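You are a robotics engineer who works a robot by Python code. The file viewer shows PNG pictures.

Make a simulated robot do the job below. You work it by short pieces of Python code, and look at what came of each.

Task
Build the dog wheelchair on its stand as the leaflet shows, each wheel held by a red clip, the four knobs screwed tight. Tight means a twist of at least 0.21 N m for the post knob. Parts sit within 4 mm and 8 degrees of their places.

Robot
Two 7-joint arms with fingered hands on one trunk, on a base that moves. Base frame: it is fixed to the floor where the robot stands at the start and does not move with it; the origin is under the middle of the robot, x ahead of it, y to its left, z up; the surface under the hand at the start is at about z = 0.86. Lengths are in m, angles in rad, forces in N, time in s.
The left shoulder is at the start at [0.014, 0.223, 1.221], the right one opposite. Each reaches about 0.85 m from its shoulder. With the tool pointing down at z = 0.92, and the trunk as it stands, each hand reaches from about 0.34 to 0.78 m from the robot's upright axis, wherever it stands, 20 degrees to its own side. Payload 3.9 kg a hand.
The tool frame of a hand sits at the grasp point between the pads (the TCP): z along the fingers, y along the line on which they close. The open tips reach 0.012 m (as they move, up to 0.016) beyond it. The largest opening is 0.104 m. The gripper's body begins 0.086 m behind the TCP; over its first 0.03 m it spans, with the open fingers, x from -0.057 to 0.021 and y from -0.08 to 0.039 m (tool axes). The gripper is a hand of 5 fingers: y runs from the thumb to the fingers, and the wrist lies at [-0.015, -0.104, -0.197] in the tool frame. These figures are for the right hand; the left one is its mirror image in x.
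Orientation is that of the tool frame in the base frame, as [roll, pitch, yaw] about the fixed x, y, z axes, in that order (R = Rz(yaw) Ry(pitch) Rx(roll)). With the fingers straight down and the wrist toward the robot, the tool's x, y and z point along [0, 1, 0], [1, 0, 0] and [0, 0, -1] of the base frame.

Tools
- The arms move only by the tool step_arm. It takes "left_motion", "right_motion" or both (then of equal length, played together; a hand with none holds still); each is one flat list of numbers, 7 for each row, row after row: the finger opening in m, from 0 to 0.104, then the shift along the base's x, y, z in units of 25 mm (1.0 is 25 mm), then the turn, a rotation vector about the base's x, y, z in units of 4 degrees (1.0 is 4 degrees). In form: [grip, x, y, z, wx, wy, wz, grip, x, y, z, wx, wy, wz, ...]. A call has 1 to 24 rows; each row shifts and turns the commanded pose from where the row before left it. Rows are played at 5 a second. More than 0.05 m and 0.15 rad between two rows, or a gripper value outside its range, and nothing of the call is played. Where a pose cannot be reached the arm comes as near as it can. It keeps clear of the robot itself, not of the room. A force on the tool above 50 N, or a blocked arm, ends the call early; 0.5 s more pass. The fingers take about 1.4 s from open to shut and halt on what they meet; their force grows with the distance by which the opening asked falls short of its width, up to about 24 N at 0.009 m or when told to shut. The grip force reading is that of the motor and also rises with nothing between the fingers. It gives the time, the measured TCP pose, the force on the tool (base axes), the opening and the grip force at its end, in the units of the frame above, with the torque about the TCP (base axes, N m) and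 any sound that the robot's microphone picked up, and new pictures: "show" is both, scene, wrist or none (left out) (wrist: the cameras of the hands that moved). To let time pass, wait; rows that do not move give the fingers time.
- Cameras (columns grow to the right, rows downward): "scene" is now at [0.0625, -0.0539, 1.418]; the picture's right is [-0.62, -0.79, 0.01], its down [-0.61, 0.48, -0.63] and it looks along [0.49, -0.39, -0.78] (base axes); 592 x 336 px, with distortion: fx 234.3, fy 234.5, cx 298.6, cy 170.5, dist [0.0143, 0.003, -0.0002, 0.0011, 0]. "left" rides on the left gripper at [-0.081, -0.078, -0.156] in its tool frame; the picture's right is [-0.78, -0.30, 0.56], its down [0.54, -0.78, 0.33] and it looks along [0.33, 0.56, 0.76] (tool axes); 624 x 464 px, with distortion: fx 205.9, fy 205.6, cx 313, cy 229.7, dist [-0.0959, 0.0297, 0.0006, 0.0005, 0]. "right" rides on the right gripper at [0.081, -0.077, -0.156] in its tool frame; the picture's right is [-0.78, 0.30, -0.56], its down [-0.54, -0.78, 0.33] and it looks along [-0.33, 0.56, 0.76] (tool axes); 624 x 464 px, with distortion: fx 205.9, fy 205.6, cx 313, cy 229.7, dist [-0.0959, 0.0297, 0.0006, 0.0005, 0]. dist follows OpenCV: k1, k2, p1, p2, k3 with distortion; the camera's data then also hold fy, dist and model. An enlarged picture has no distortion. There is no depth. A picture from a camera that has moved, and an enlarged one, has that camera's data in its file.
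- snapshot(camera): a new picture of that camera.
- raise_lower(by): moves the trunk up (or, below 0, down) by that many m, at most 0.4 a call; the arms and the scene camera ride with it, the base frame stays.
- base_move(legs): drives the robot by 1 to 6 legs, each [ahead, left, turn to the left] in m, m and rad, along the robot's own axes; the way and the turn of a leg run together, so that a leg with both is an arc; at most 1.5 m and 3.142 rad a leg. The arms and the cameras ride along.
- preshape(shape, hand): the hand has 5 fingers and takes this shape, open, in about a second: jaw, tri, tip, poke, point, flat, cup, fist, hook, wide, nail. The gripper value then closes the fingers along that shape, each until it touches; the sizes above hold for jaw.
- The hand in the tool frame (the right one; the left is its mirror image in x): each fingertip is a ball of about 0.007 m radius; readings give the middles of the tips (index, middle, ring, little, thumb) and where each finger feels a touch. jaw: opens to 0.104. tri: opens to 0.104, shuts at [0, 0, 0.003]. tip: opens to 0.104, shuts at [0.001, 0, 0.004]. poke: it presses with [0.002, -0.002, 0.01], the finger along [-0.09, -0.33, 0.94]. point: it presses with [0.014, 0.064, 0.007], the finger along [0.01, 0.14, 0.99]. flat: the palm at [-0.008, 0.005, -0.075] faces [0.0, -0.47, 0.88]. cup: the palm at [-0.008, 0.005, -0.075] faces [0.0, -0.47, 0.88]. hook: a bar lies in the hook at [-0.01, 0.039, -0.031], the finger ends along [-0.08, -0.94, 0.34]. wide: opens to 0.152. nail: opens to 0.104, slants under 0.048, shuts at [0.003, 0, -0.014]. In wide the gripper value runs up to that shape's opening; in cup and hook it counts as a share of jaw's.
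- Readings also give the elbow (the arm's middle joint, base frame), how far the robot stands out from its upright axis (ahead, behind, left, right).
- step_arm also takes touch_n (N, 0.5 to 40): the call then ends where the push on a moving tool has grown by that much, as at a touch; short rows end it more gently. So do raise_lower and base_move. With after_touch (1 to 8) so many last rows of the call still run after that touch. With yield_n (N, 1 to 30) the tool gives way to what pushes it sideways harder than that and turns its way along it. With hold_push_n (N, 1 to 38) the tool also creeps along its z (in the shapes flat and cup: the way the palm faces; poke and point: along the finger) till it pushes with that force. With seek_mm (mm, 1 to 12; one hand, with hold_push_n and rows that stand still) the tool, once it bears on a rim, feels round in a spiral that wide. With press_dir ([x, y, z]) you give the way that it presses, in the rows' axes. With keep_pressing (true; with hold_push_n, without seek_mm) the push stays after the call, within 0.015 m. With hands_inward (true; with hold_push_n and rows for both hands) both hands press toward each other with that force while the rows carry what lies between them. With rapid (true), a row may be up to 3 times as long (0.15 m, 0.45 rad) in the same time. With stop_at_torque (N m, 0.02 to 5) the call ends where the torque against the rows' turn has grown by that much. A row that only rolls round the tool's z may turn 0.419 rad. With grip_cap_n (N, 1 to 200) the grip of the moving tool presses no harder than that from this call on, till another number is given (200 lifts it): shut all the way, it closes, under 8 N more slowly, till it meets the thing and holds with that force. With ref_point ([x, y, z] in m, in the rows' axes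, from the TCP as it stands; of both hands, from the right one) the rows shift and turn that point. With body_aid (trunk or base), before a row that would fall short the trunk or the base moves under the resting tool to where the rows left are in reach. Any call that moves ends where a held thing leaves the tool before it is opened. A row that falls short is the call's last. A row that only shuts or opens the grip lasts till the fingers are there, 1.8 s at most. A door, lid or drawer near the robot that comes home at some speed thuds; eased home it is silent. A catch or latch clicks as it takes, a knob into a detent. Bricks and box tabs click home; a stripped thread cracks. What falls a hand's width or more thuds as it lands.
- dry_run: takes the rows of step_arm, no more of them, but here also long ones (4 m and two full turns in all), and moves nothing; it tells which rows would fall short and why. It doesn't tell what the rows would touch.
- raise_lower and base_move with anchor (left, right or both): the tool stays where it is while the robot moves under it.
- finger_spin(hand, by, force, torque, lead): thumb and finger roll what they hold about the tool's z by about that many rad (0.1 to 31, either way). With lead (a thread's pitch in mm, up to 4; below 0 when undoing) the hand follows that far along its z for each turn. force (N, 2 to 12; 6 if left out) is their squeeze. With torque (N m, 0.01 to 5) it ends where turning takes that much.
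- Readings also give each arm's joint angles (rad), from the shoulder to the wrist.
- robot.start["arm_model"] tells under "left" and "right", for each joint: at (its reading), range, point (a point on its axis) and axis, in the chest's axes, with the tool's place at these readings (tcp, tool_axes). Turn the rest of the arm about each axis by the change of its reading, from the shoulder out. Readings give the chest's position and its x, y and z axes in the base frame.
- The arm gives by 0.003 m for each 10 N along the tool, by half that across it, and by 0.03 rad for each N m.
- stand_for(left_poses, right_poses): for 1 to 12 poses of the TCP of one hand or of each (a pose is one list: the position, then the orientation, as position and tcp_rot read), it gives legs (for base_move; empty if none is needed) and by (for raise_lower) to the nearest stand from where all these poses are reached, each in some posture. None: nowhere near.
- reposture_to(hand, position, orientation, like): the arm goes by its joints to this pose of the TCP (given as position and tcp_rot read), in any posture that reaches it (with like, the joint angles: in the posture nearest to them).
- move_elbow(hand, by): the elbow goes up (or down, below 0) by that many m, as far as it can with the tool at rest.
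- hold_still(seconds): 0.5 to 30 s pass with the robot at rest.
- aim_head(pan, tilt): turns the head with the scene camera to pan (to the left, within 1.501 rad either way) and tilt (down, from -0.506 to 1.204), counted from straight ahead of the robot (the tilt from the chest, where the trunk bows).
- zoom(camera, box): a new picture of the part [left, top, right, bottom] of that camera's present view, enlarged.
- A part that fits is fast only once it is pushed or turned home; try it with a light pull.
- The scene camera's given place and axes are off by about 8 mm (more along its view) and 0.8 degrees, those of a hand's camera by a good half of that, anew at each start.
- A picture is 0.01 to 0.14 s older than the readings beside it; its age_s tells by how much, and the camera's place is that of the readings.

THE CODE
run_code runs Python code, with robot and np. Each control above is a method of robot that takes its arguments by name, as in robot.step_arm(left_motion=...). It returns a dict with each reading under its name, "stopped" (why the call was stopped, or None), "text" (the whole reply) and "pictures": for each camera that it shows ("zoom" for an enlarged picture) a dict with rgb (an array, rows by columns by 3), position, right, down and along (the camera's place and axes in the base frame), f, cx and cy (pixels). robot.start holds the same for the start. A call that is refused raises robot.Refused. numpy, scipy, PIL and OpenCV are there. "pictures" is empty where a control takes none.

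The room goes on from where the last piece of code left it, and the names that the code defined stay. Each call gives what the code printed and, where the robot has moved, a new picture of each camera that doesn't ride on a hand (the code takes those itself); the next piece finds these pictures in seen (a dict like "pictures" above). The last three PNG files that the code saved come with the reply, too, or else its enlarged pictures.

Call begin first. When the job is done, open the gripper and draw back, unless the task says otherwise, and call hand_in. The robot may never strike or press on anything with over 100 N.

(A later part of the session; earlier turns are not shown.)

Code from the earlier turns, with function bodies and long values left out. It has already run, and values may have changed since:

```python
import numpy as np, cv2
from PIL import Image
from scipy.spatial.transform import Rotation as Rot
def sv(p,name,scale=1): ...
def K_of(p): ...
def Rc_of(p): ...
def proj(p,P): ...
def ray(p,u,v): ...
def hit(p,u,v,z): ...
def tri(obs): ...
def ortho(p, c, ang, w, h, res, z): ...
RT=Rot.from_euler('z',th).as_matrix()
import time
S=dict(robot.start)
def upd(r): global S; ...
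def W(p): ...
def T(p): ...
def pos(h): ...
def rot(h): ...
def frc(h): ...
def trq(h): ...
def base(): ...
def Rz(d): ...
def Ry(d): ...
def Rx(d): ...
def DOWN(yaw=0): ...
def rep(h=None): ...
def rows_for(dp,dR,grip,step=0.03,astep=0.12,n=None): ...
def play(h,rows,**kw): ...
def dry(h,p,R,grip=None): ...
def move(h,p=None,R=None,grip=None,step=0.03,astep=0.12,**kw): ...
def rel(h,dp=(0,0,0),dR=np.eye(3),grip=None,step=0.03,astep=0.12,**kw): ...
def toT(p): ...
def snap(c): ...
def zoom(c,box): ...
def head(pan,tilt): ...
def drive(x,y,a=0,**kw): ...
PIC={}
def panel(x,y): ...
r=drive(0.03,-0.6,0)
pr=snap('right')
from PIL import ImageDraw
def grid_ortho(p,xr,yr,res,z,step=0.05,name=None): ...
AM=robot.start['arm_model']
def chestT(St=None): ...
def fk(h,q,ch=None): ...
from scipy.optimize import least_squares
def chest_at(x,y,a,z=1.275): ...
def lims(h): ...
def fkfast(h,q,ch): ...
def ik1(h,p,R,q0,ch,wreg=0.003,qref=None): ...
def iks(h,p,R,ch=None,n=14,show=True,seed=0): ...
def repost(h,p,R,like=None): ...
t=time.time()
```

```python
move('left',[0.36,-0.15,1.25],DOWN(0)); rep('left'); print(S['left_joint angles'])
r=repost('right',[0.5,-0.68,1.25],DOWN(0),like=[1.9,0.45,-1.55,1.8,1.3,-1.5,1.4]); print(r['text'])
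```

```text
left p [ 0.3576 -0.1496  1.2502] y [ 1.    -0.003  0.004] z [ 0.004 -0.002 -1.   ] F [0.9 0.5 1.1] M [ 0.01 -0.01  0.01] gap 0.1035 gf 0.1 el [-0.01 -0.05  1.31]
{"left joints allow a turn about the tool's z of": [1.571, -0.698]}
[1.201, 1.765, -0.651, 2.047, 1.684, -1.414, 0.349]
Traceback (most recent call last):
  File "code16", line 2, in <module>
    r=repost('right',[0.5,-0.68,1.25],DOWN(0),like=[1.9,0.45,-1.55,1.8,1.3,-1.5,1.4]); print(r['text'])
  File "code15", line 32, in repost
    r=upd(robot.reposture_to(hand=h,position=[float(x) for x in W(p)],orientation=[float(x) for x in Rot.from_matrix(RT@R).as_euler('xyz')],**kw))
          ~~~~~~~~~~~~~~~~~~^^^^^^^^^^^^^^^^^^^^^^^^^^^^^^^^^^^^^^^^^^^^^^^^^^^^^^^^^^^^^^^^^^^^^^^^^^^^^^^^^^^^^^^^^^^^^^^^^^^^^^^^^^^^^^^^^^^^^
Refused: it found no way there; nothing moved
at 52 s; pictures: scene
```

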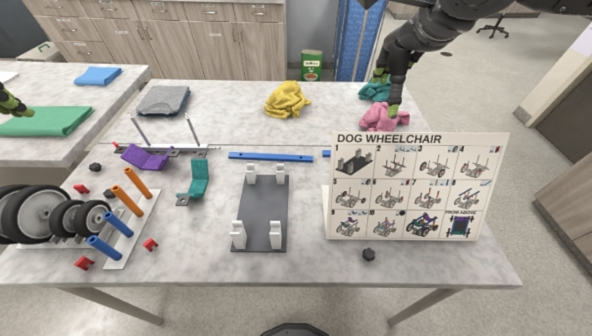

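```python
move('right',[0.34,-0.95,1.22],DOWN(0)); rep('right'); print(S['right_joint angles'])
o=iks('right',[0.36,-0.85,1.2],DOWN(0))
```

```text
right p [ 0.34   -0.9509  1.2205] y [ 1.    -0.001  0.002] z [ 0.002  0.002 -1.   ] F [ 0.1 -0.6 -0.2] M [0.02 0.01 0.04] gap 0.1039 gf 0.1 el [ 0.05 -1.15  1.27]
{"right joints allow a turn about the tool's z of": [2.443, -3.665]}
[-0.51, 1.487, 1.152, 2.353, 1.541, -1.593, 0.712]
m 0.05 [ 0.07  2.3   0.2   2.46  1.62 -0.8   1.17] el [ 0.05 -1.06  1.5 ] wr [ 0.26 -0.87  1.4 ]
m 0.05 [-0.12  2.01  0.5   2.46 -1.61  1.13 -1.97] el [ 0.08 -1.11  1.42] wr [ 0.26 -0.87  1.4 ]
m 0.05 [ 1.36  1.24 -0.78  2.46 -1.76  1.74 -2.04] el [ 0.16 -1.12  1.27] wr [ 0.26 -0.87  1.4 ]
m 0.05 [ 0.06  2.27  0.22  2.46  1.61 -0.84  1.17] el [ 0.05 -1.07  1.49] wr [ 0.26 -0.87  1.4 ]
m 0.05 [ 0.08  2.36  0.16  2.46  1.63 -0.74  1.17] el [ 0.04 -1.05  1.51] wr [ 0.26 -0.87  1.4 ]
m 0.05 [ 1.33  1.23 -0.74  2.46  1.38 -1.76  1.1 ] el [ 0.17 -1.12  1.26] wr [ 0.26 -0.87  1.4 ]
m 0.03 [ 0.11  2.53  0.06  2.46 -1.44  0.56 -2.01] el [ 0.03 -1.    1.55] wr [ 0.26 -0.87  1.4 ]
m 0.00 [ 1.03  1.02 -0.36  2.46  1.29 -2.01  1.04] el [ 0.2  -1.09  1.2 ] wr [ 0.26 -0.87  1.4 ]
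at 55 s; pictures: scene
```

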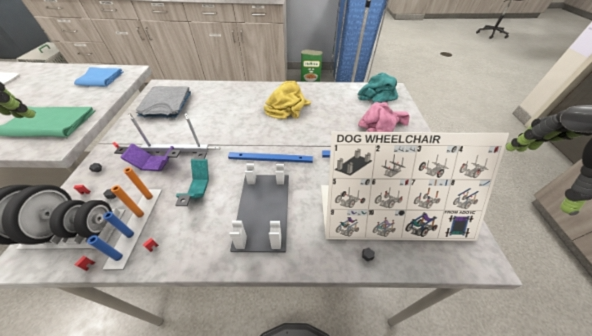

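```python
r=repost('right',[0.42,-0.85,1.2],DOWN(0),like=[1.36,1.1,-0.78,2.2,1.38,-1.7,1.1])
move('right',[0.45,-0.62,1.15],DOWN(0)); rep('right'); print(S['right_joint angles'])
```

```text
right p [ 0.4195 -0.8492  1.2029] y [ 1.    -0.002  0.002] z [ 0.002 -0.001 -1.   ] F [ 0.3  0.  -0.6] M [-0.02  0.01  0.  ] gap 0.1039 gf 0.1 el [ 0.2  -1.1   1.25]
[1.333, 1.107, -0.81, 2.274, 1.251, -1.752, 1.0]
right p [ 0.4499 -0.6216  1.15  ] y [ 1.    -0.002 -0.001] z [-0.001 -0.001 -1.   ] F [-0.1 -0.3 -0.1] M [-0.    0.01  0.  ] gap 0.1039 gf 0.0 el [ 0.35 -0.93  1.29]
{"right joints allow a turn about the tool's z of": [2.269, -4.014]}
[1.587, 0.419, -1.353, 2.051, 1.03, -1.773, 1.518]
at 62 s; pictures: scene
```

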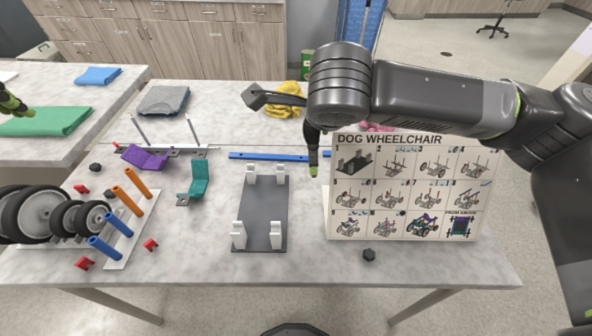

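```python
r=drive(0.0,-0.28,0)
CAL=[]
def take(c):
    p=snap(c); p['cam']=c; p['base']=base(); CAL.append(p); return p
poses=[([0.45,-0.50,1.12],DOWN(0)),([0.60,-0.50,1.10],DOWN(0)),([0.55,-0.40,1.15],DOWN(40)),([0.55,-0.45,1.10],DOWN(80)),
       ([0.5,-0.50,1.15],Ry(-20)@DOWN(20)),([0.45,-0.5,1.15],DOWN(-30)),([0.5,-0.40,1.15],Rx(20)@DOWN(0)),([0.42,-0.35,1.12],Ry(-25)@DOWN(0)),([0.45,-0.45,1.07],DOWN(30))]
for pp,R in poses:
    move('right',pp,R); rep('right'); print(S['right_joint angles']); take('right')
sv(np.vstack([np.hstack([c['rgb'] for c in CAL[i:i+3]]) for i in (0,3,6)]),'a.png')
```

```text
base [-0.002 -0.282  0.011] None
right p [ 0.45   -0.4968  1.118 ] y [ 1.    -0.003  0.002] z [ 0.002 -0.002 -1.   ] F [ 0.4  0.7 -0.1] M [0.   0.02 0.  ] gap 0.1039 gf 0.1 el [ 0.2  -0.77  1.26]
{"right joints allow a turn about the tool's z of": [2.094, -3.84]}
[1.464, 1.035, -1.309, 2.145, 1.038, -1.45, 1.107]
right p [ 0.601  -0.4987  1.1   ] y [ 1.    -0.003  0.002] z [ 0.002 -0.002 -1.   ] F [-0.1 -0.1 -0.8] M [ 0.01 -0.03  0.  ] gap 0.1039 gf 0.1 el [ 0.27 -0.71  1.26]
{"right joints allow a turn about the tool's z of": [1.92, -1.745]}
[1.475, 0.75, -1.358, 1.517, 1.035, -1.251, 0.81]
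right p [ 0.5483 -0.3996  1.1492] y [0.764 0.645 0.001] z [ 0.002 -0.001 -1.   ] F [-0.3 -0.7  0.2] M [-0.01  0.02  0.  ] gap 0.1039 gf 0.0 el [ 0.28 -0.69  1.27]
{"right joints allow a turn about the tool's z of": [2.793, -1.571]}
[1.503, 0.691, -1.248, 1.576, 1.4, -1.211, 0.187]
right p [ 0.5507 -0.453   1.1004] y [ 0.171  0.985 -0.001] z [-0.004  0.    -1.   ] F [-0.1  0.3 -0.1] M [ 0.   -0.01 -0.03] gap 0.1039 gf 0.1 el [ 0.28 -0.69  1.24]
{"right joints allow a turn about the tool's z of": [3.84, -0.873]}
[1.381, 0.663, -1.143, 1.222, 1.815, -1.386, -0.874]
right p [ 0.498  -0.4968  1.1523] y [0.883 0.343 0.32 ] z [ 0.342 -0.003 -0.94 ] F [-0.2  0.3 -0.4] M [-0.01 -0.   -0.03] gap 0.1039 gf 0.1 el [ 0.17 -0.79  1.24]
{"right joints allow a turn about the tool's z of": [2.094, -3.665]}
[1.319, 1.126, -1.166, 2.14, 0.869, -1.073, 0.726]
right p [ 0.4515 -0.5013  1.1497] y [ 0.867 -0.498  0.002] z [ 0.    -0.003 -1.   ] F [ 0.6  0.4 -0.2] M [-0.01 -0.01  0.01] gap 0.1039 gf 0.0 el [ 0.24 -0.73  1.26]
{"right joints allow a turn about the tool's z of": [1.92, -4.189]}
[1.456, 0.845, -1.197, 2.087, 0.97, -1.923, 1.555]
right p [ 0.4996 -0.4002  1.1484] y [ 1.    -0.007 -0.003] z [-0.001  0.343 -0.939] F [0.3 0.4 1. ] M [ 0.01  0.04 -0.02] gap 0.1039 gf 0.0 el [ 0.24 -0.73  1.24]
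{"right joints allow a turn about the tool's z of": [2.618, -3.491]}
[1.36, 0.831, -1.133, 1.946, 1.1, -1.307, 1.208]
right p [ 0.4207 -0.3481  1.1224] y [ 0.905 -0.001  0.426] z [ 0.426  0.006 -0.905] F [1.3 0.1 0.2] M [-0.   -0.02  0.01] gap 0.1039 gf 0.1 el [ 0.29 -0.66  1.22]
{"right joints allow a turn about the tool's z of": [0.175, -4.712]}
[1.346, 0.586, -1.44, 2.391, 0.344, -1.831, 1.555]
right p [ 0.4488 -0.4513  1.0683] y [ 0.863  0.505 -0.009] z [-0.006 -0.007 -1.   ] F [0.  0.2 0.6] M [-0.04  0.    0.05] gap 0.1039 gf 0.1 el [ 0.2  -0.77  1.25]
{"right joints allow a turn about the tool's z of": [2.443, -3.316]}
[1.393, 1.018, -1.389, 2.066, 1.161, -1.098, 0.593]
at 84 s; pictures: scene, a.png
```

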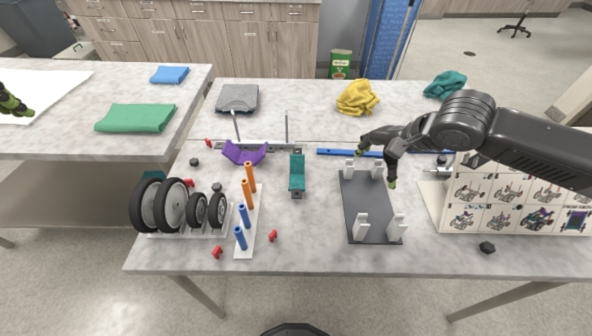

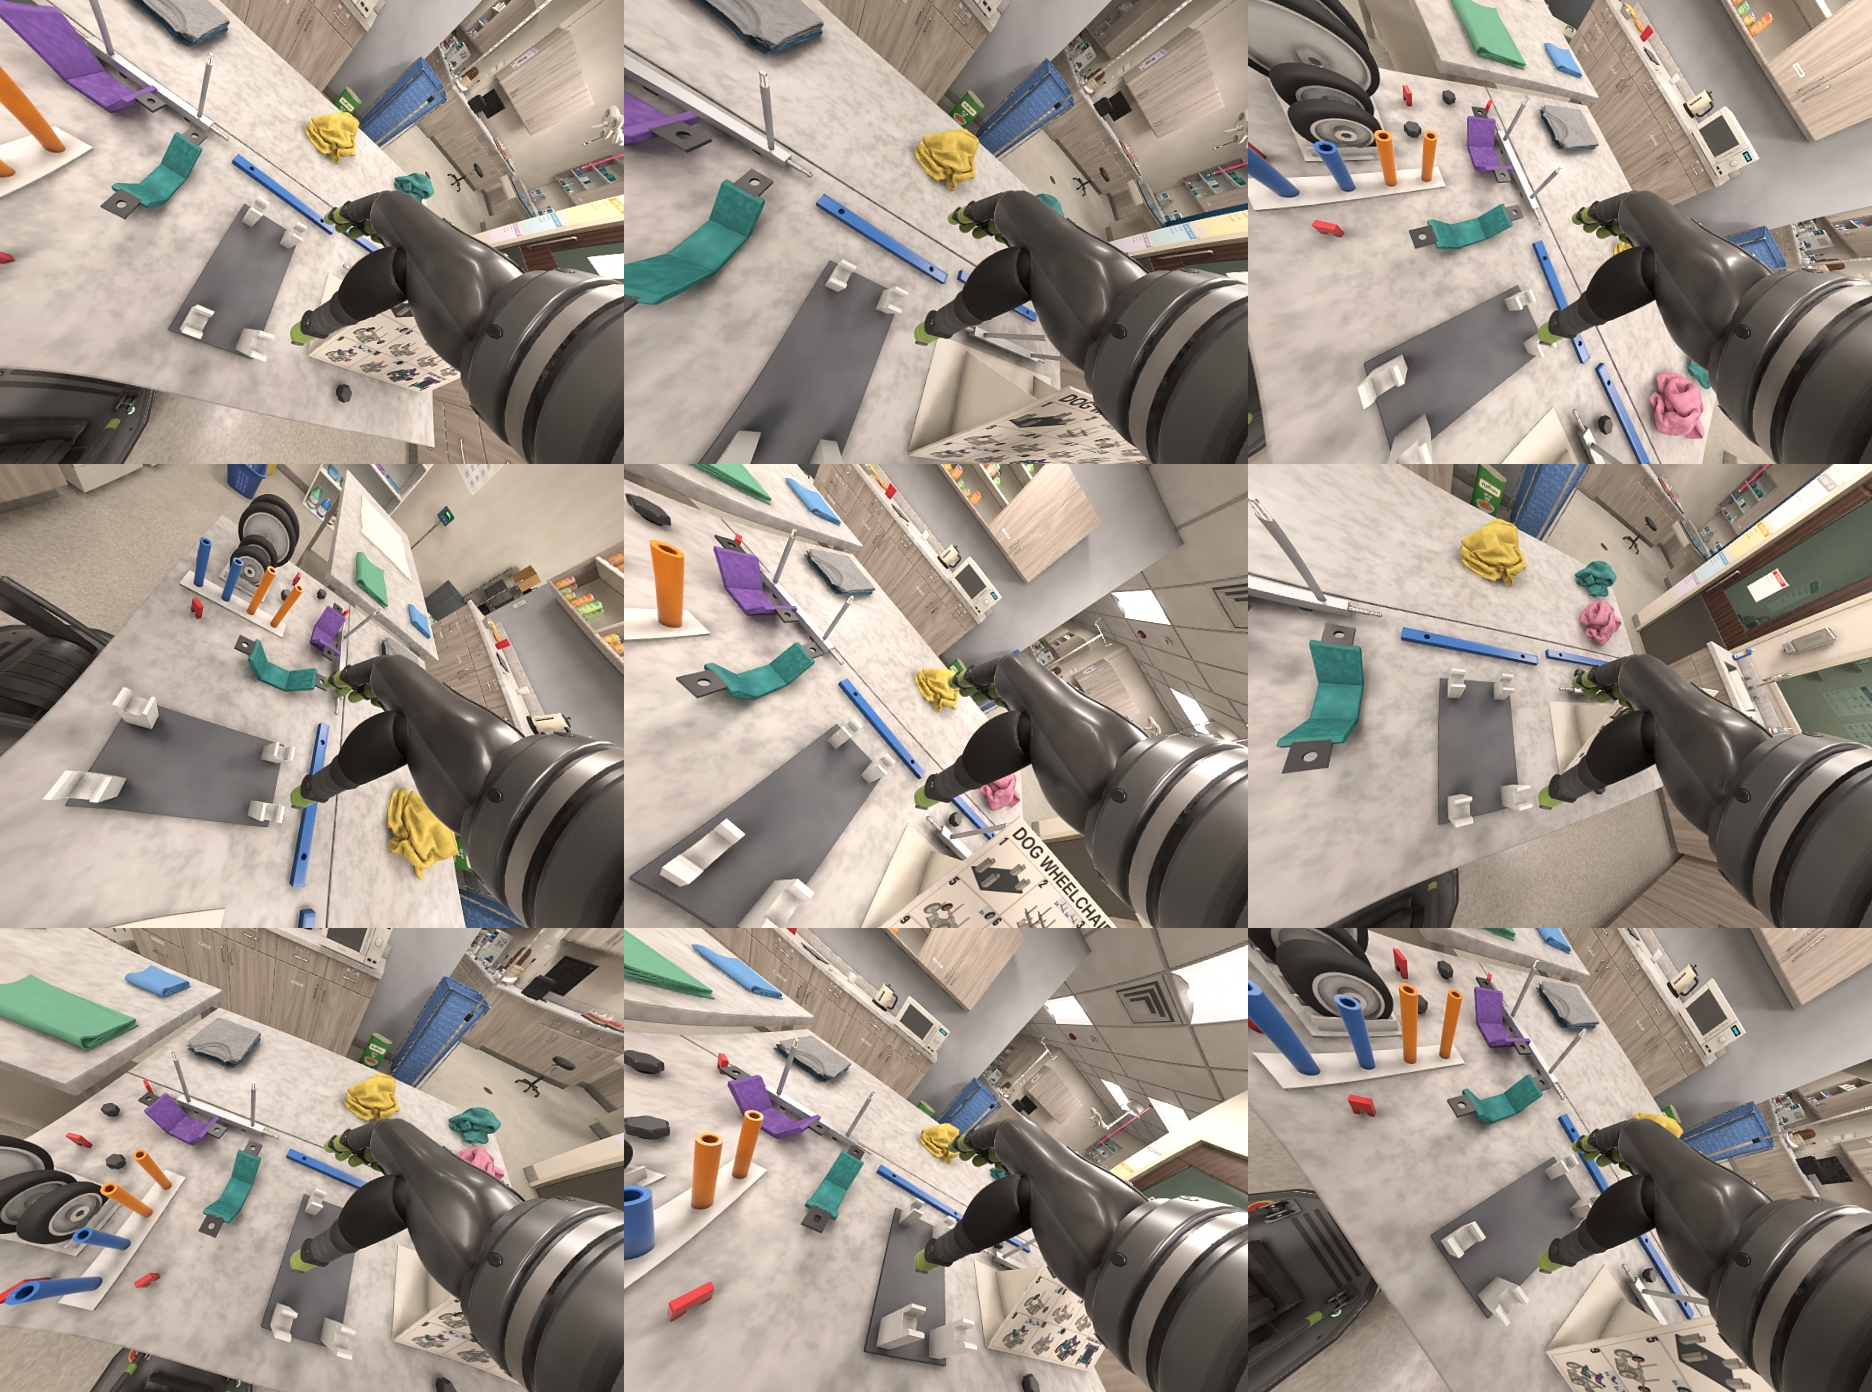

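```python
move('right',[0.36,-0.64,1.19],DOWN(0)); rep('right'); print(S['right_joint angles'])
for pan,tilt in [(0,0.85),(-0.4,0.9),(0.3,1.0),(-0.2,0.65),(-0.7,0.75),(0,1.05)]:
    head(pan,tilt); take('scene')
print(S['left_joint angles'])
move('left',[0.36,0.08,1.2],DOWN(0)); rep('left'); print(S['left_joint angles'])
o=iks('left',[0.45,-0.1,1.17],DOWN(0))
```

```text
right p [ 0.3621 -0.641   1.1915] y [1.    0.001 0.01 ] z [ 0.01  0.   -1.  ] F [-0.1  0.7 -0.4] M [-0.02  0.03 -0.02] gap 0.1039 gf 0.0 el [ 0.03 -0.83  1.28]
{"right joints allow a turn about the tool's z of": [0.873, -3.491]}
[1.59, 1.58, -1.166, 2.243, 1.426, -1.393, 0.686]
[1.162, 1.772, -0.618, 2.047, 1.689, -1.407, 0.351]
left p [0.3604 0.0823 1.2002] y [1.    0.003 0.002] z [ 0.002  0.001 -1.   ] F [-0.9  0.1  0.3] M [-0.01 -0.03  0.02] gap 0.1035 gf 0.1 el [0.04 0.27 1.27]
{"left joints allow a turn about the tool's z of": [3.491, -0.698]}
[1.086, 1.491, -0.606, 2.215, 1.417, -1.48, 0.682]
m 0.43 [ 1.97  0.87 -1.74  2.08 -1.89  1.34 -1.9 ] el [0.21 0.19 1.36] wr [ 0.35 -0.08  1.37]
m 0.43 [ 2.14  0.84 -1.95  2.08  1.3  -1.22  1.28] el [0.2  0.18 1.4 ] wr [ 0.35 -0.08  1.37]
m 0.41 [ 1.57  0.85 -1.26  2.08  1.12 -1.59  1.14] el [0.23 0.18 1.28] wr [ 0.35 -0.09  1.37]
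m 0.39 [ 1.53  0.84 -1.21  2.08 -2.04  1.62 -2.01] el [0.23 0.18 1.27] wr [ 0.35 -0.08  1.37]
m 0.19 [ 1.26  0.73 -0.87  2.08  0.97 -1.82  1.01] el [0.25 0.16 1.21] wr [ 0.35 -0.09  1.37]
m 0.16 [ 1.24  0.72 -0.84  2.08  0.95 -1.84  0.99] el [0.25 0.15 1.21] wr [ 0.35 -0.09  1.37]
m 0.06 [ 1.13  0.63 -0.69  2.08 -2.29  1.95 -2.24] el [0.25 0.13 1.17] wr [ 0.35 -0.08  1.37]
m 0.05 [ 1.12  0.62 -0.68  2.08  0.85 -1.95  0.9 ] el [0.26 0.13 1.17] wr [ 0.35 -0.08  1.37]
at 96 s; pictures: scene
```

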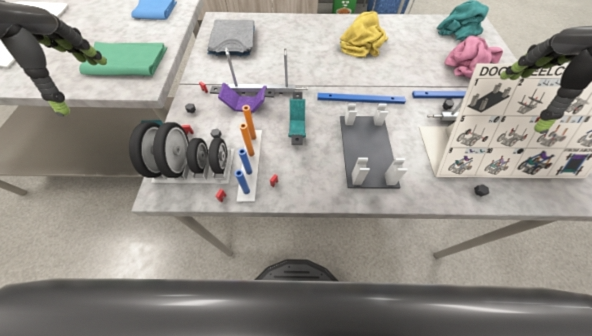

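```python
n0=len(CAL)
poses=[([0.45,-0.15,1.15],DOWN(0)),([0.60,-0.22,1.14],DOWN(0)),([0.55,-0.30,1.15],DOWN(-40)),([0.55,-0.30,1.10],DOWN(-80)),
       ([0.5,-0.20,1.15],Ry(-20)@DOWN(-20)),([0.45,-0.10,1.15],DOWN(30)),([0.5,-0.25,1.15],Rx(-20)@DOWN(0)),([0.45,-0.28,1.08],DOWN(-30)),([0.5,0.0,1.15],DOWN(0)),([0.62,0.02,1.15],DOWN(0))]
for pp,R in poses:
    move('left',pp,R); print(pos('left').round(3),S['left_joint angles']); take('left')
sv(np.vstack([np.hstack([c['rgb'] for c in CAL[n0+i:n0+i+3]]) for i in (0,3,6)]),'a.png')
sv(CAL[-1],'b.png',2)
```

```text
[ 0.45  -0.152  1.152] [1.297, 0.623, -0.995, 2.068, 0.909, -1.819, 1.124]
[ 0.602 -0.222  1.138] [1.401, 0.276, -1.1, 1.351, 0.784, -1.541, 0.88]
[ 0.551 -0.298  1.15 ] [1.377, 0.246, -1.031, 1.412, 1.077, -1.398, 0.314]
[ 0.549 -0.299  1.099] [1.307, 0.187, -0.979, 1.11, 1.464, -1.382, -0.627]
[ 0.499 -0.2    1.152] [1.141, 0.571, -0.969, 2.087, 0.571, -1.492, 0.777]
[ 0.451 -0.102  1.149] [1.431, 0.661, -1.173, 2.04, 0.929, -2.018, 1.607]
[ 0.501 -0.248  1.15 ] [1.401, 0.552, -1.187, 1.857, 1.002, -1.381, 1.335]
[ 0.447 -0.281  1.079] [1.386, 0.471, -1.363, 1.934, 0.949, -1.333, 0.92]
[0.502 0.002 1.152] [1.473, 1.031, -1.21, 1.878, 1.14, -1.396, 0.799]
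[0.618 0.019 1.15 ] [1.497, 0.768, -1.223, 1.325, 1.129, -1.276, 0.517]
at 118 s; pictures: scene, a.png, b.png
```

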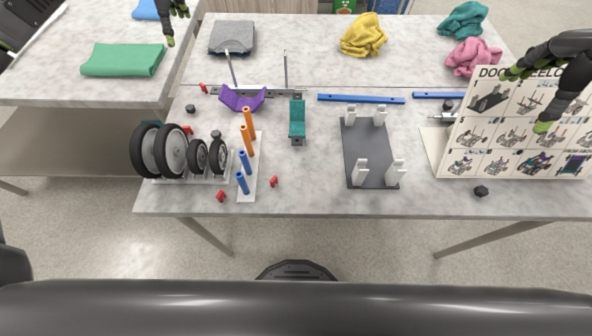

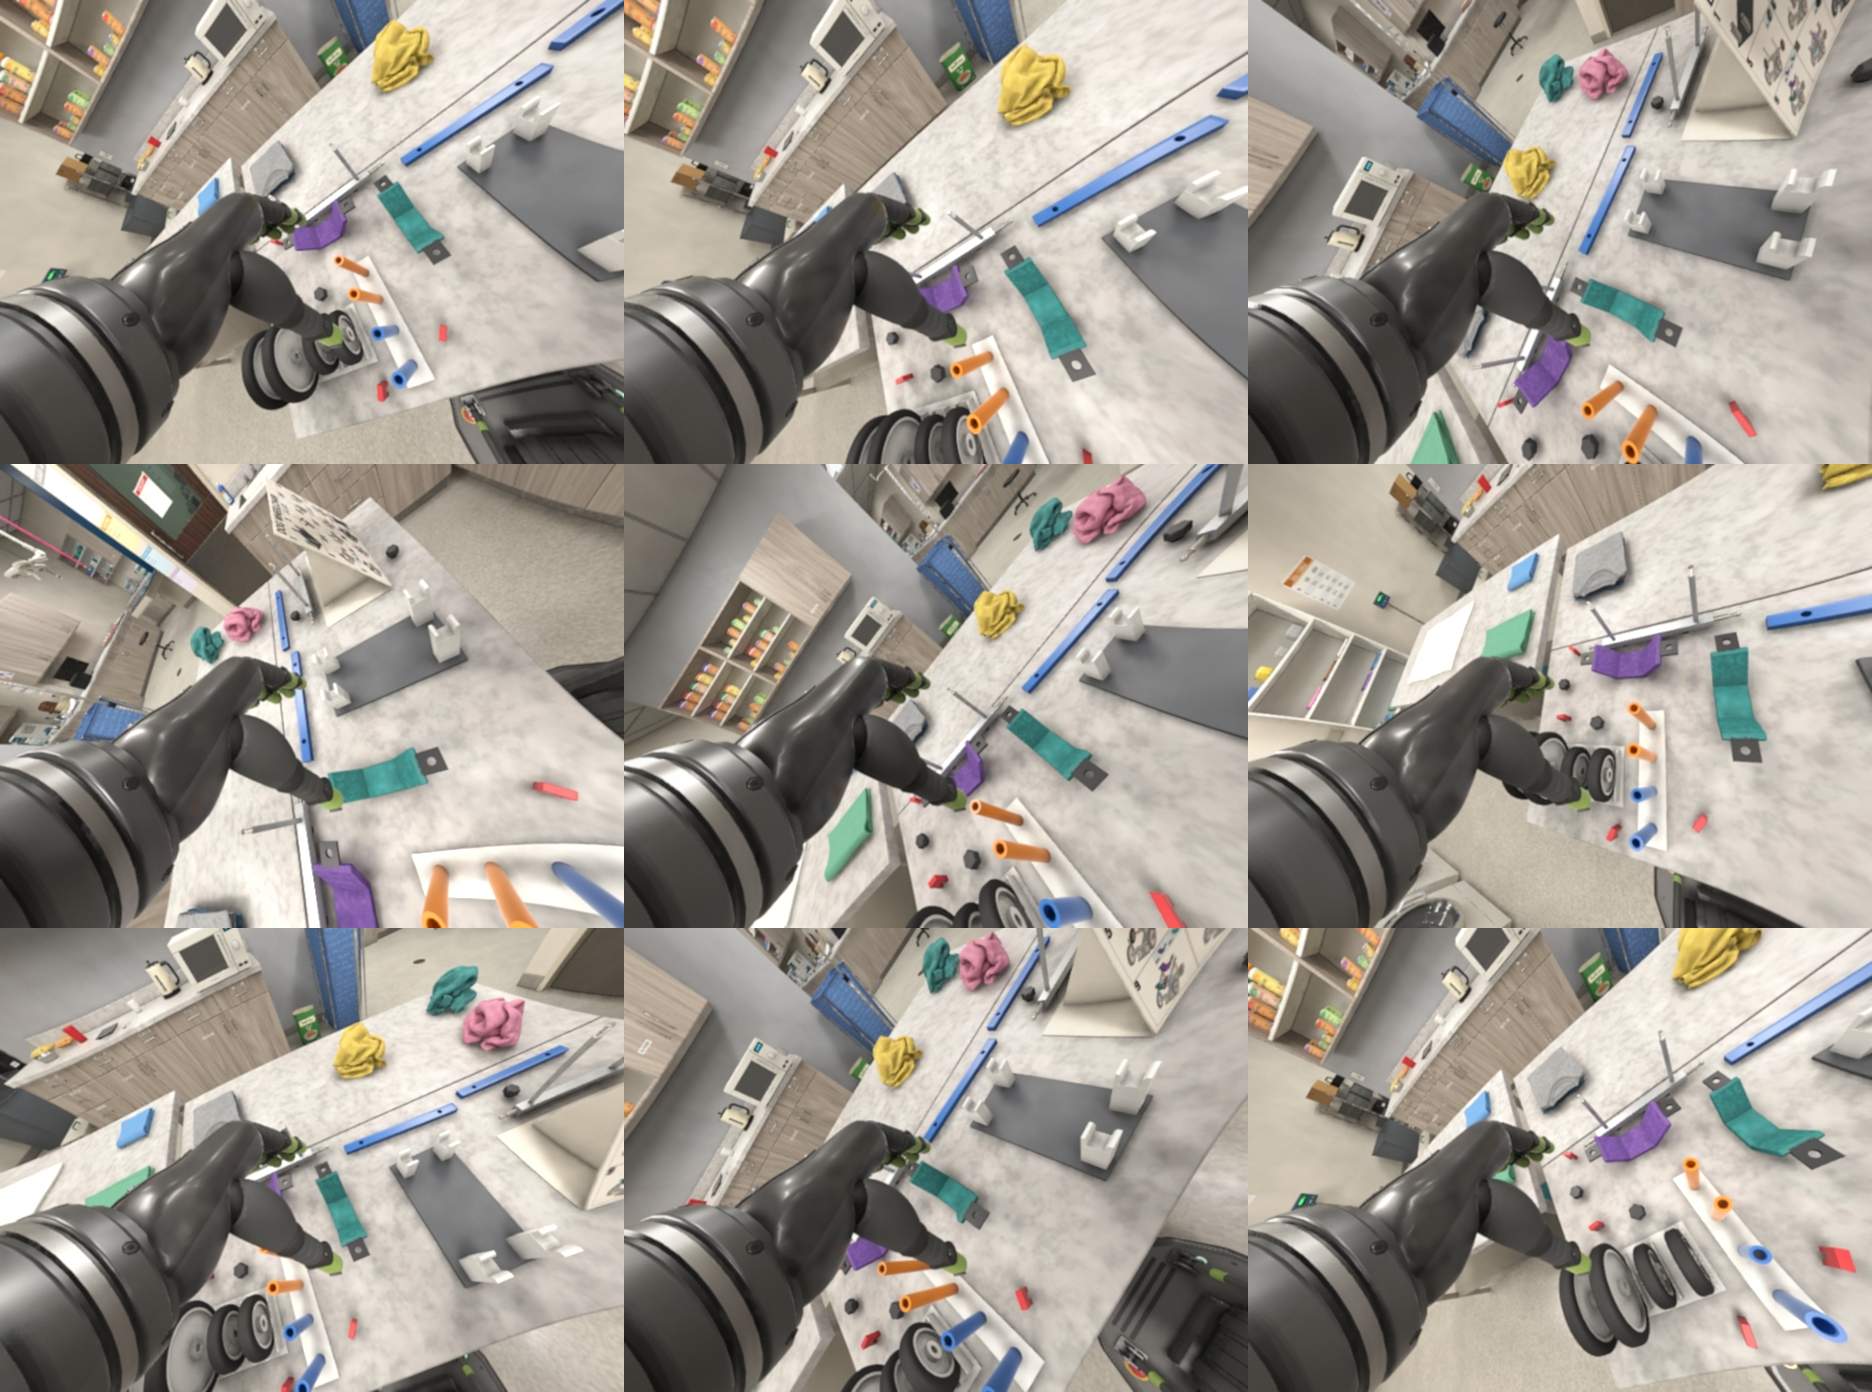

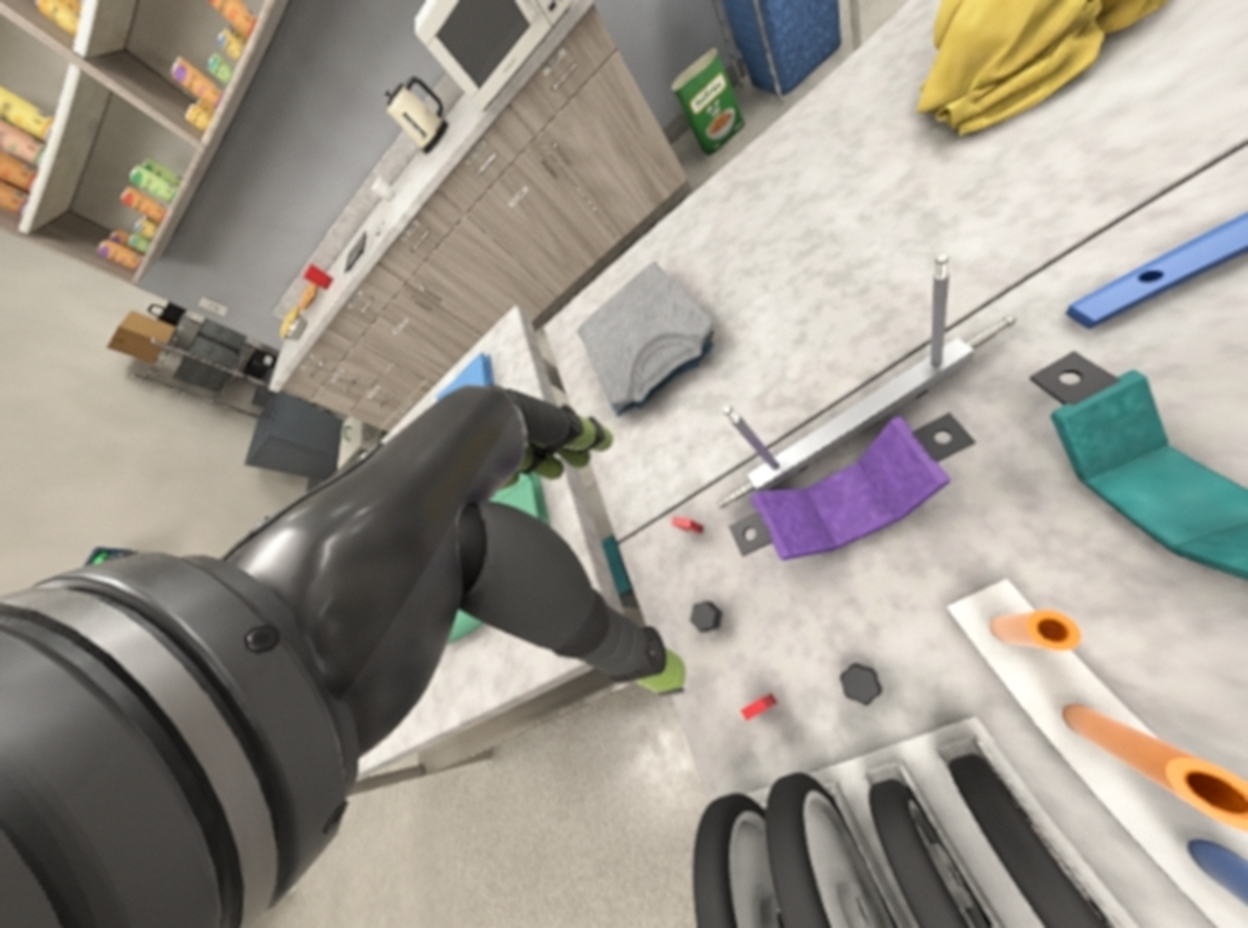

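```python
CORR={'left':np.zeros(6),'right':np.zeros(6),'scene':np.zeros(6)}
def fix(p,c=None,corr=None,extra=None):
    c=c or p['cam']; x=CORR[c] if corr is None else corr
    if extra is not None: x=x+extra
    Rp=p.get('Rpar'); Rc=Rc_of(p)
    if Rp is None: Rp=Rc
    Rn=Rp@Rot.from_rotvec(x[3:]).as_matrix()@Rp.T@Rc
    q=dict(p); q['position']=p['position']+Rp@x[:3]; q['right'],q['down'],q['along']=Rn.T
    return q
XR=(0.29,1.05);YR=(-0.85,0.17);RES=0.001
def hand_mask(c):
    m=np.ones((464,624),np.uint8)
    if c=='scene': return np.ones((336,592),np.uint8)
    poly=np.array([(315,205),(385,180),(624,265),(624,464),(470,464),(450,365),(405,310),(305,355),(280,335),(345,255)])
    if c=='left': poly=np.c_[628-poly[:,0],poly[:,1]]; poly[poly<6]=0
    cv2.fillPoly(m,[poly.astype(np.int32)],0); return m
def prep(p,z):
    W_=int((YR[1]-YR[0])/RES);H_=int((XR[1]-XR[0])/RES)
    uu,vv=np.meshgrid(np.arange(W_),np.arange(H_))
    P=np.stack([XR[1]-vv*RES,YR[1]-uu*RES,np.full(uu.shape,z)],-1)
    uv=proj(p,P.reshape(-1,3)).reshape(H_,W_,2).astype(np.float32)
    im=cv2.remap(p['rgb'],uv[...,0],uv[...,1],cv2.INTER_CUBIC).astype(np.float32)
    m=cv2.remap(hand_mask(p['cam']),uv[...,0],uv[...,1],cv2.INTER_NEAREST)>0
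    Q=(P-p['position']); dist=np.linalg.norm(Q,axis=-1); Qc=Q@Rc_of(p)
    m&=(dist**2/abs(Q[...,2])/p['f']<0.0062)&(np.hypot(Qc[...,0],Qc[...,1])/np.maximum(Qc[...,2],1e-3)<2.1)
    g=im.mean(2); m&=(g>135)&((im.max(2)-im.min(2))<32)
    lg=np.log(g.clip(1)); b=cv2.GaussianBlur(lg,(0,0),2.0)-cv2.GaussianBlur(lg,(0,0),8)
    m&=abs(b)<0.07
    m=cv2.erode(m.astype(np.uint8),np.ones((9,9),np.uint8))
    return b,m
def matches(views,z,srch=14,hs=24,pairs=None):
    pre=[prep(v,z) for v in views]; M=[]
    H_,W_=pre[0][0].shape
    ok=[cv2.erode(m,np.ones((2*hs+1,2*hs+1),np.uint8),borderValue=0) for b,m in pre]
    for v in range(hs+srch+1,H_-hs-srch-1,25):
        for u in range(hs+srch+1,W_-hs-srch-1,25):
            ids=[i for i in range(len(views)) if ok[i][v,u]]
            for i in ids:
                for j in ids:
                    if j<=i or (pairs and not pairs(i,j)): continue
                    t=pre[i][0][v-hs:v+hs+1,u-hs:u+hs+1]; s=pre[j][0][v-hs-srch:v+hs+srch+1,u-hs-srch:u+hs+srch+1]
                    c=cv2.matchTemplate(s,t,cv2.TM_CCOEFF_NORMED); _,mx,_,(a,b)=cv2.minMaxLoc(c)
                    if mx<0.75 or min(a,b)<1 or max(a,b)>2*srch-1: continue
                    da=0.5*(c[b,a-1]-c[b,a+1])/(c[b,a-1]-2*c[b,a]+c[b,a+1]); db=0.5*(c[b-1,a]-c[b+1,a])/(c[b-1,a]-2*c[b,a]+c[b+1,a])
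                    P1=np.array([XR[1]-v*RES,YR[1]-u*RES,z]);P2=np.array([XR[1]-(v+b+db-srch)*RES,YR[1]-(u+a+da-srch)*RES,z])
                    M.append((i,j,(P1-views[i]['position'])@Rc_of(views[i]),(P2-views[j]['position'])@Rc_of(views[j])))
    return M
def solve(M,raw,z0,per=True):
    I=np.array([m[0] for m in M]);J=np.array([m[1] for m in M]);A=np.array([m[2] for m in M]);B=np.array([m[3] for m in M])
    cams=['left','right','scene'];ci=np.array([cams.index(v['cam']) for v in raw]);n=len(raw)
    P0=np.array([v['position'] for v in raw]);R0=np.array([Rc_of(v) for v in raw])
    def res(x):
        c=x[:18].reshape(3,6)[ci]; e=x[19:].reshape(n,6) if per else np.zeros((n,6)); c=c+e
        Pp=P0+np.einsum('nij,nj->ni',R0,c[:,:3]); Rr=R0@Rot.from_rotvec(c[:,3:]).as_matrix()
        a=np.einsum('nij,nj->ni',Rr[I],A);b=np.einsum('nij,nj->ni',Rr[J],B)
        pa=Pp[I]+a*((x[18]-Pp[I,2])/a[:,2])[:,None];pb=Pp[J]+b*((x[18]-Pp[J,2])/b[:,2])[:,None]
        d=(pa-pb)[:,:2]/0.0015
        nr=np.linalg.norm(d,axis=1,keepdims=True); d=d/np.sqrt(np.sqrt(1+nr**2))
        return np.r_[d.ravel(),(x[:18].reshape(3,6)/[.005,.005,.005,.01,.01,.01]).ravel(),(e/[.0004,.0004,.0004,.0012,.0012,.0012]).ravel()],(pa-pb)[:,:2]
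    x0=np.r_[np.concatenate([CORR[c] for c in cams]),z0,np.zeros(6*n if per else 0)]
    s=least_squares(lambda x:res(x)[0],x0,x_scale=0.001,max_nfev=15)
    d=np.linalg.norm(res(s.x)[1],axis=1)
    cov=np.linalg.inv(s.jac.T@s.jac)
    print('n',len(M),'med err mm',np.median(d)*1e3,'z',s.x[18],'+-',np.sqrt(cov[18,18]))
    for k,c in enumerate(cams): print(c,(s.x[6*k:6*k+6]*1e3).round(2),(np.sqrt(np.diag(cov))[6*k:6*k+6]*1e3).round(2))
    return s.x
t=time.time()
M=matches([fix(v) for v in CAL],0.86); print(len(M),time.time()-t)
x=solve(M[::2],CAL,0.86,per=False); print(time.time()-t)
```

```text
8868 11.147197246551514
n 4434 med err mm 0.8770646139953598 z 0.8606656142737971 +- 0.000138000528422692
left [ 4.24 -0.97 -2.34 -0.61 -0.61 -2.5 ] [0.16 0.15 0.12 0.25 0.3  0.17]
right [-7.13  1.59 -3.28  4.79 -0.02  7.77] [0.17 0.18 0.12 0.31 0.33 0.23]
scene [  0.44   0.54  -6.39  -1.84  -0.22 -20.22] [0.33 0.37 0.13 0.48 0.42 0.17]
11.480912923812866
at 118 s; pictures: none, as the robot has not moved
```

```python
for k,c in enumerate(['left','right','scene']): CORR[c]=x[6*k:6*k+6]
M=matches([fix(v) for v in CAL],x[18],srch=6)
x=solve(M[::2],CAL,x[18],per=True)
for k,c in enumerate(['left','right','scene']): CORR[c]=x[6*k:6*k+6]
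ZT=x[18]; E=x[19:].reshape(-1,6)
print((E*1e3).round(1))
V=[fix(v,extra=e) for v,e in zip(CAL,E)]
_snap=snap
def snap(c):
    p=toT(robot.snapshot(camera=c)['pictures'][c]); p['cam']=c; return fix(p)
def zoom(c,box):
    s=toT(robot.snapshot(camera=c)['pictures'][c])
    p=toT(robot.zoom(camera=c,box=[int(round(b)) for b in box])['pictures']['zoom']); p['cam']=c; p['Rpar']=Rc_of(s); return fix(p)
def look(c,P,size):
    # enlarged picture round 3D point P, size = metres across
    s=toT(robot.snapshot(camera=c)['pictures'][c]); s['cam']=c; f=fix(s)
    P=np.array(P,float); uv=proj(f,P)[0]; w=P-f['position']; d=np.linalg.norm(w); cs=(w/d)@f['along']
    hw=size/2/d*f['f']/cs**1.3; H_,W_=s['rgb'].shape[:2]; hh=hw*H_/W_
    box=[max(0,uv[0]-hw),max(0,uv[1]-hh),min(W_,uv[0]+hw),min(H_,uv[1]+hh)]
    p=toT(robot.zoom(camera=c,box=[int(round(b)) for b in box])['pictures']['zoom']); p['cam']=c; p['Rpar']=Rc_of(s); return fix(p)
z1=look('left',[0.72,-0.05,0.9],0.4); print({k:v for k,v in z1.items() if k!='rgb'})
sv(z1,'a.png',2)
grid_ortho(V[-1],(0.5,0.85),(-0.3,0.17),0.0004,0.88,name='b.png')
```

```text
n 5233 med err mm 0.25443437278169523 z 0.8591099871950055 +- 0.0007655020908854934
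left [ 3.97 -1.11  0.12 -1.93  2.51 -2.35] [0.44 0.35 0.55 0.71 0.65 0.81]
right [-8.46  1.07 -1.64  3.07  1.16  6.06] [0.44 0.37 0.56 0.7  0.73 0.84]
scene [  0.22   1.16  -4.49  -1.97  -0.12 -20.31] [0.47 0.63 0.73 0.8  0.83 0.85]
[[-0.3  0.4 -0.2  0.6 -1.8 -1.1]
 [-0.2  0.2  0.1  0.5 -0.9 -0.6]
 [ 0.1 -0.6  0.   0.1 -0.3 -0.1]
 [ 0.1  0.1  0.1  0.3 -0.1 -0.1]
 [ 0.3  0.1  0.2 -0.7  2.6  0.1]
 [ 0.3 -0.1 -0.2  1.3  0.3  0.5]
 [ 0.1 -0.3  0.4 -1.2 -0.2 -0.3]
 [ 0.   0.1 -0.3 -0.4 -0.1 -0.3]
 [-0.4  0.2 -0.2 -0.4  0.5  1.8]
 [ 0.   0.1 -0.   0.1  0.   0. ]
 [-0.  -0.1 -0.1 -0.  -0.  -0.1]
 [ 0.2  0.1  0.2  0.5  0.2 -0. ]
 [-0.2  0.1  0.  -0.6 -0.1 -0.3]
 [-0.1 -0.1 -0.1 -0.5 -0.2  0.2]
 [ 0.  -0.1 -0.   0.4  0.2 -0.1]
 [ 0.2 -0.4  0.6  0.9 -0.8  1.4]
 [ 0.2  0.1 -0.4  0.1  1.3 -1.5]
 [ 0.3 -0.1  0.5 -0.4 -0.8 -0.9]
 [-0.4  0.4  0.1 -2.1  0.4  1.3]
 [ 0.  -0.5 -0.  -1.1  0.  -1.3]
 [-0.5  0.1  0.3  0.9 -0.6 -1.2]
 [-0.   0.  -0.2 -0.3 -2.   0.8]
 [-0.3  0.1 -0.7  0.9 -0.   0.5]
 [-0.2  0.5 -1.   1.9  1.  -0.3]
 [ 0.7 -0.2  0.8 -0.8  1.3  1.3]]
{'position': array([ 0.54135948, -0.06540825,  1.30436484]), 'right': array([-0.29628277, -0.77766719, -0.55448198]), 'down': array([-0.77752046,  0.53354915, -0.33284716]), 'along': array([ 0.55468771,  0.3325042 , -0.76273357]), 'f': 582.8, 'cx': 72.1, 'cy': 224.0, 'age_s': 0.078, 'cam': 'left', 'Rpar': array([[-0.29671396, -0.77575368,  0.55692644],
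       [-0.77557552,  0.53601515,  0.33342221],
       [-0.55717451, -0.33300749, -0.76069874]])}
at 118 s; pictures: a.png, b.png
```

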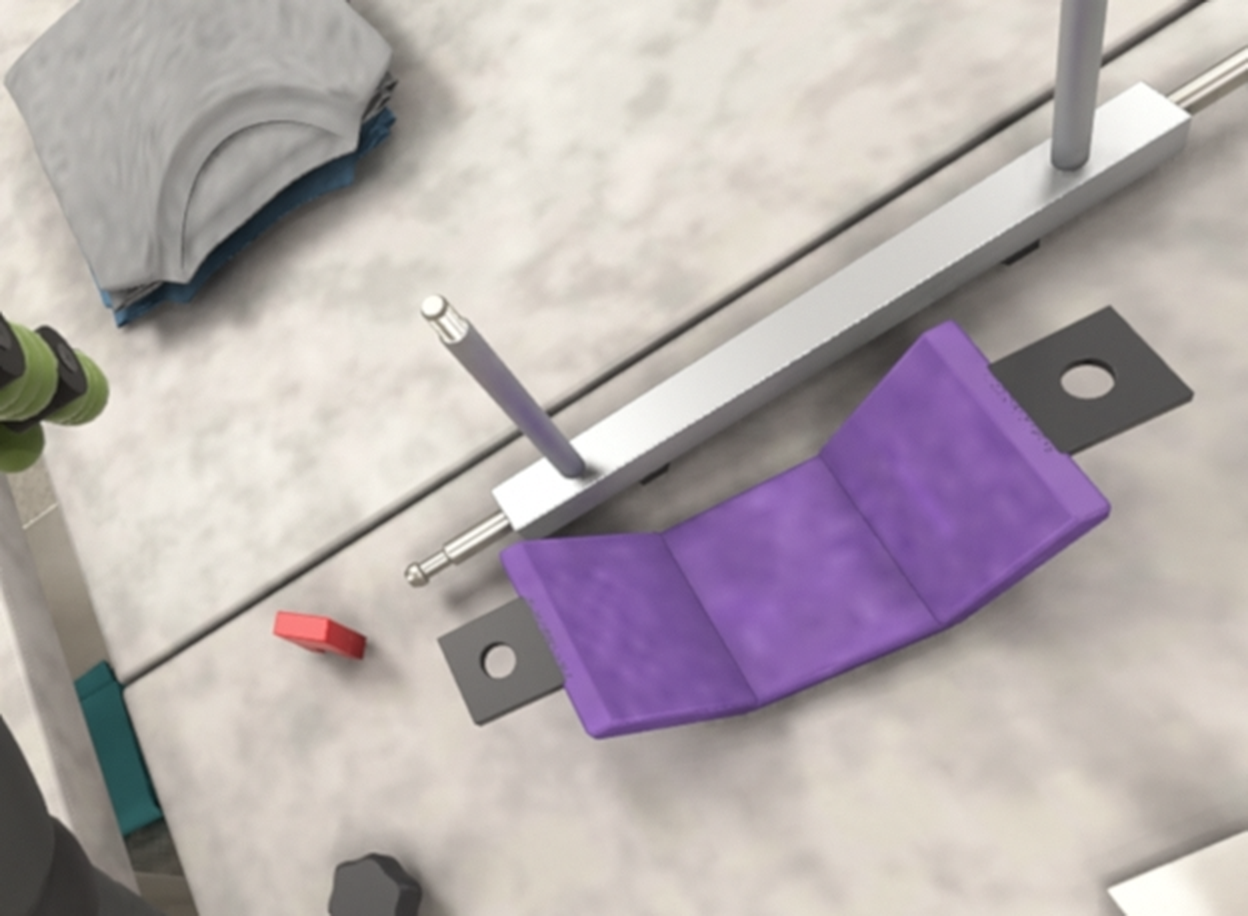

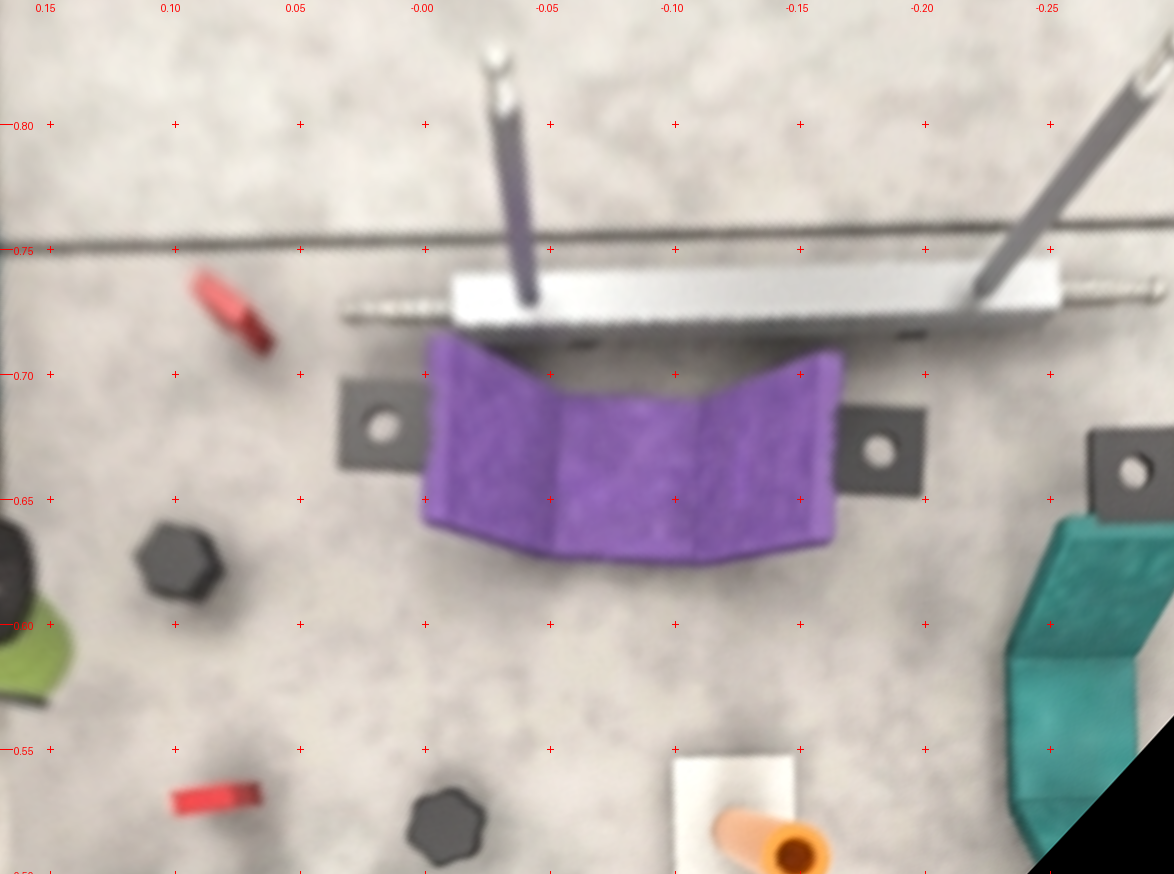

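```python
def rect(p,P,size,Wd=800,Hd=600,up=(0,0,1)):
    P=np.array(P,float); w=P-p['position']; d=np.linalg.norm(w); w/=d
    up=np.array(up,float)
    if abs(w@up)>0.95: up=np.array([1.,0,0])
    rt=np.cross(w,up); rt/=np.linalg.norm(rt); dn=np.cross(w,rt)
    f=Wd/size*d
    q=dict(position=p['position'],right=rt,down=dn,along=w,f=f,cx=Wd/2,cy=Hd/2)
    uu,vv=np.meshgrid(np.arange(Wd),np.arange(Hd))
    X=p['position']+w+((uu-Wd/2)/f)[...,None]*rt+((vv-Hd/2)/f)[...,None]*dn
    uv=proj(p,X.reshape(-1,3)).reshape(Hd,Wd,2).astype(np.float32)
    q['rgb']=cv2.remap(p['rgb'],uv[...,0],uv[...,1],cv2.INTER_CUBIC); return q
def view(c,P,size,Wd=800,Hd=600,up=(0,0,1)):
    s=toT(robot.snapshot(camera=c)['pictures'][c]); s['cam']=c; f=fix(s)
    q=rect(f,P,size,Wd,Hd,up)
    pts=[q['position']+ray(q,u,v) for u in (0,Wd/2,Wd) for v in (0,Hd/2,Hd)]
    uv=proj(f,pts); H_,W_=s['rgb'].shape[:2]
    lo=np.clip(uv.min(0)-1,0,[W_,H_]);hi=np.clip(uv.max(0)+1,0,[W_,H_])
    if (hi-lo).min()<8: return q
    p=toT(robot.zoom(camera=c,box=[int(lo[0]),int(lo[1]),int(np.ceil(hi[0])),int(np.ceil(hi[1]))])['pictures']['zoom']); p['cam']=c; p['Rpar']=Rc_of(s)
    return rect(fix(p),P,size,Wd,Hd,up)
def ticks(q,lines=(),pts=(),col=(255,0,0)):
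    im=np.ascontiguousarray(q['rgb'].copy()); H_,W_=im.shape[:2]
    for L in lines:
        uv=proj(q,L)
        if uv.min()>-5000 and uv.max()<8000: cv2.polylines(im,[(uv*16).astype(np.int32)],False,col,1,cv2.LINE_AA,4)
    for P in pts:
        u,v=proj(q,P)[0]
        if abs(u)<5000 and abs(v)<5000: cv2.drawMarker(im,(int(round(u)),int(round(v))),(0,255,0),cv2.MARKER_CROSS,9,1)
    for u in range(0,W_,100): cv2.line(im,(u,0),(u,8),(255,0,255),1); cv2.putText(im,str(u),(u+2,18),0,0.35,(255,0,255),1)
    for v in range(100,H_,100): cv2.line(im,(0,v),(8,v),(255,0,255),1); cv2.putText(im,str(v),(10,v+4),0,0.35,(255,0,255),1)
    return im
def box(c,h,R=np.eye(3)):
    c=np.array(c,float);h=np.array(h,float)
    pt=lambda a,b,d:c+R@(h*[a,b,d])
    L=[[pt(-1,-1,d),pt(1,-1,d),pt(1,1,d),pt(-1,1,d),pt(-1,-1,d)] for d in(-1,1)]
    return L+[[pt(a,b,-1),pt(a,b,1)] for a in(-1,1) for b in(-1,1)]
def circ(c,r,n=(0,0,1)):
    n=np.array(n,float);n/=np.linalg.norm(n);a=np.cross(n,[1,0,0] if abs(n[0])<0.9 else [0,1,0]);a/=np.linalg.norm(a);b=np.cross(n,a)
    t=np.linspace(0,2*np.pi,41); return [np.array(c,float)+r*(np.cos(t)[:,None]*a+np.sin(t)[:,None]*b)]
A1=view('left',[0.73,-0.04,0.93],0.24); A2=view('left',[0.73,-0.23,0.93],0.24)
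move('left',[0.40,0.05,1.2],DOWN(0))
B1=view('scene',[0.73,-0.04,0.93],0.3); B2=view('scene',[0.73,-0.23,0.93],0.3)
sv(np.hstack([ticks(A1),ticks(A2)]),'a.png');sv(np.hstack([ticks(B1),ticks(B2)]),'b.png')
```

```text
at 121 s; pictures: scene, a.png, b.png
```

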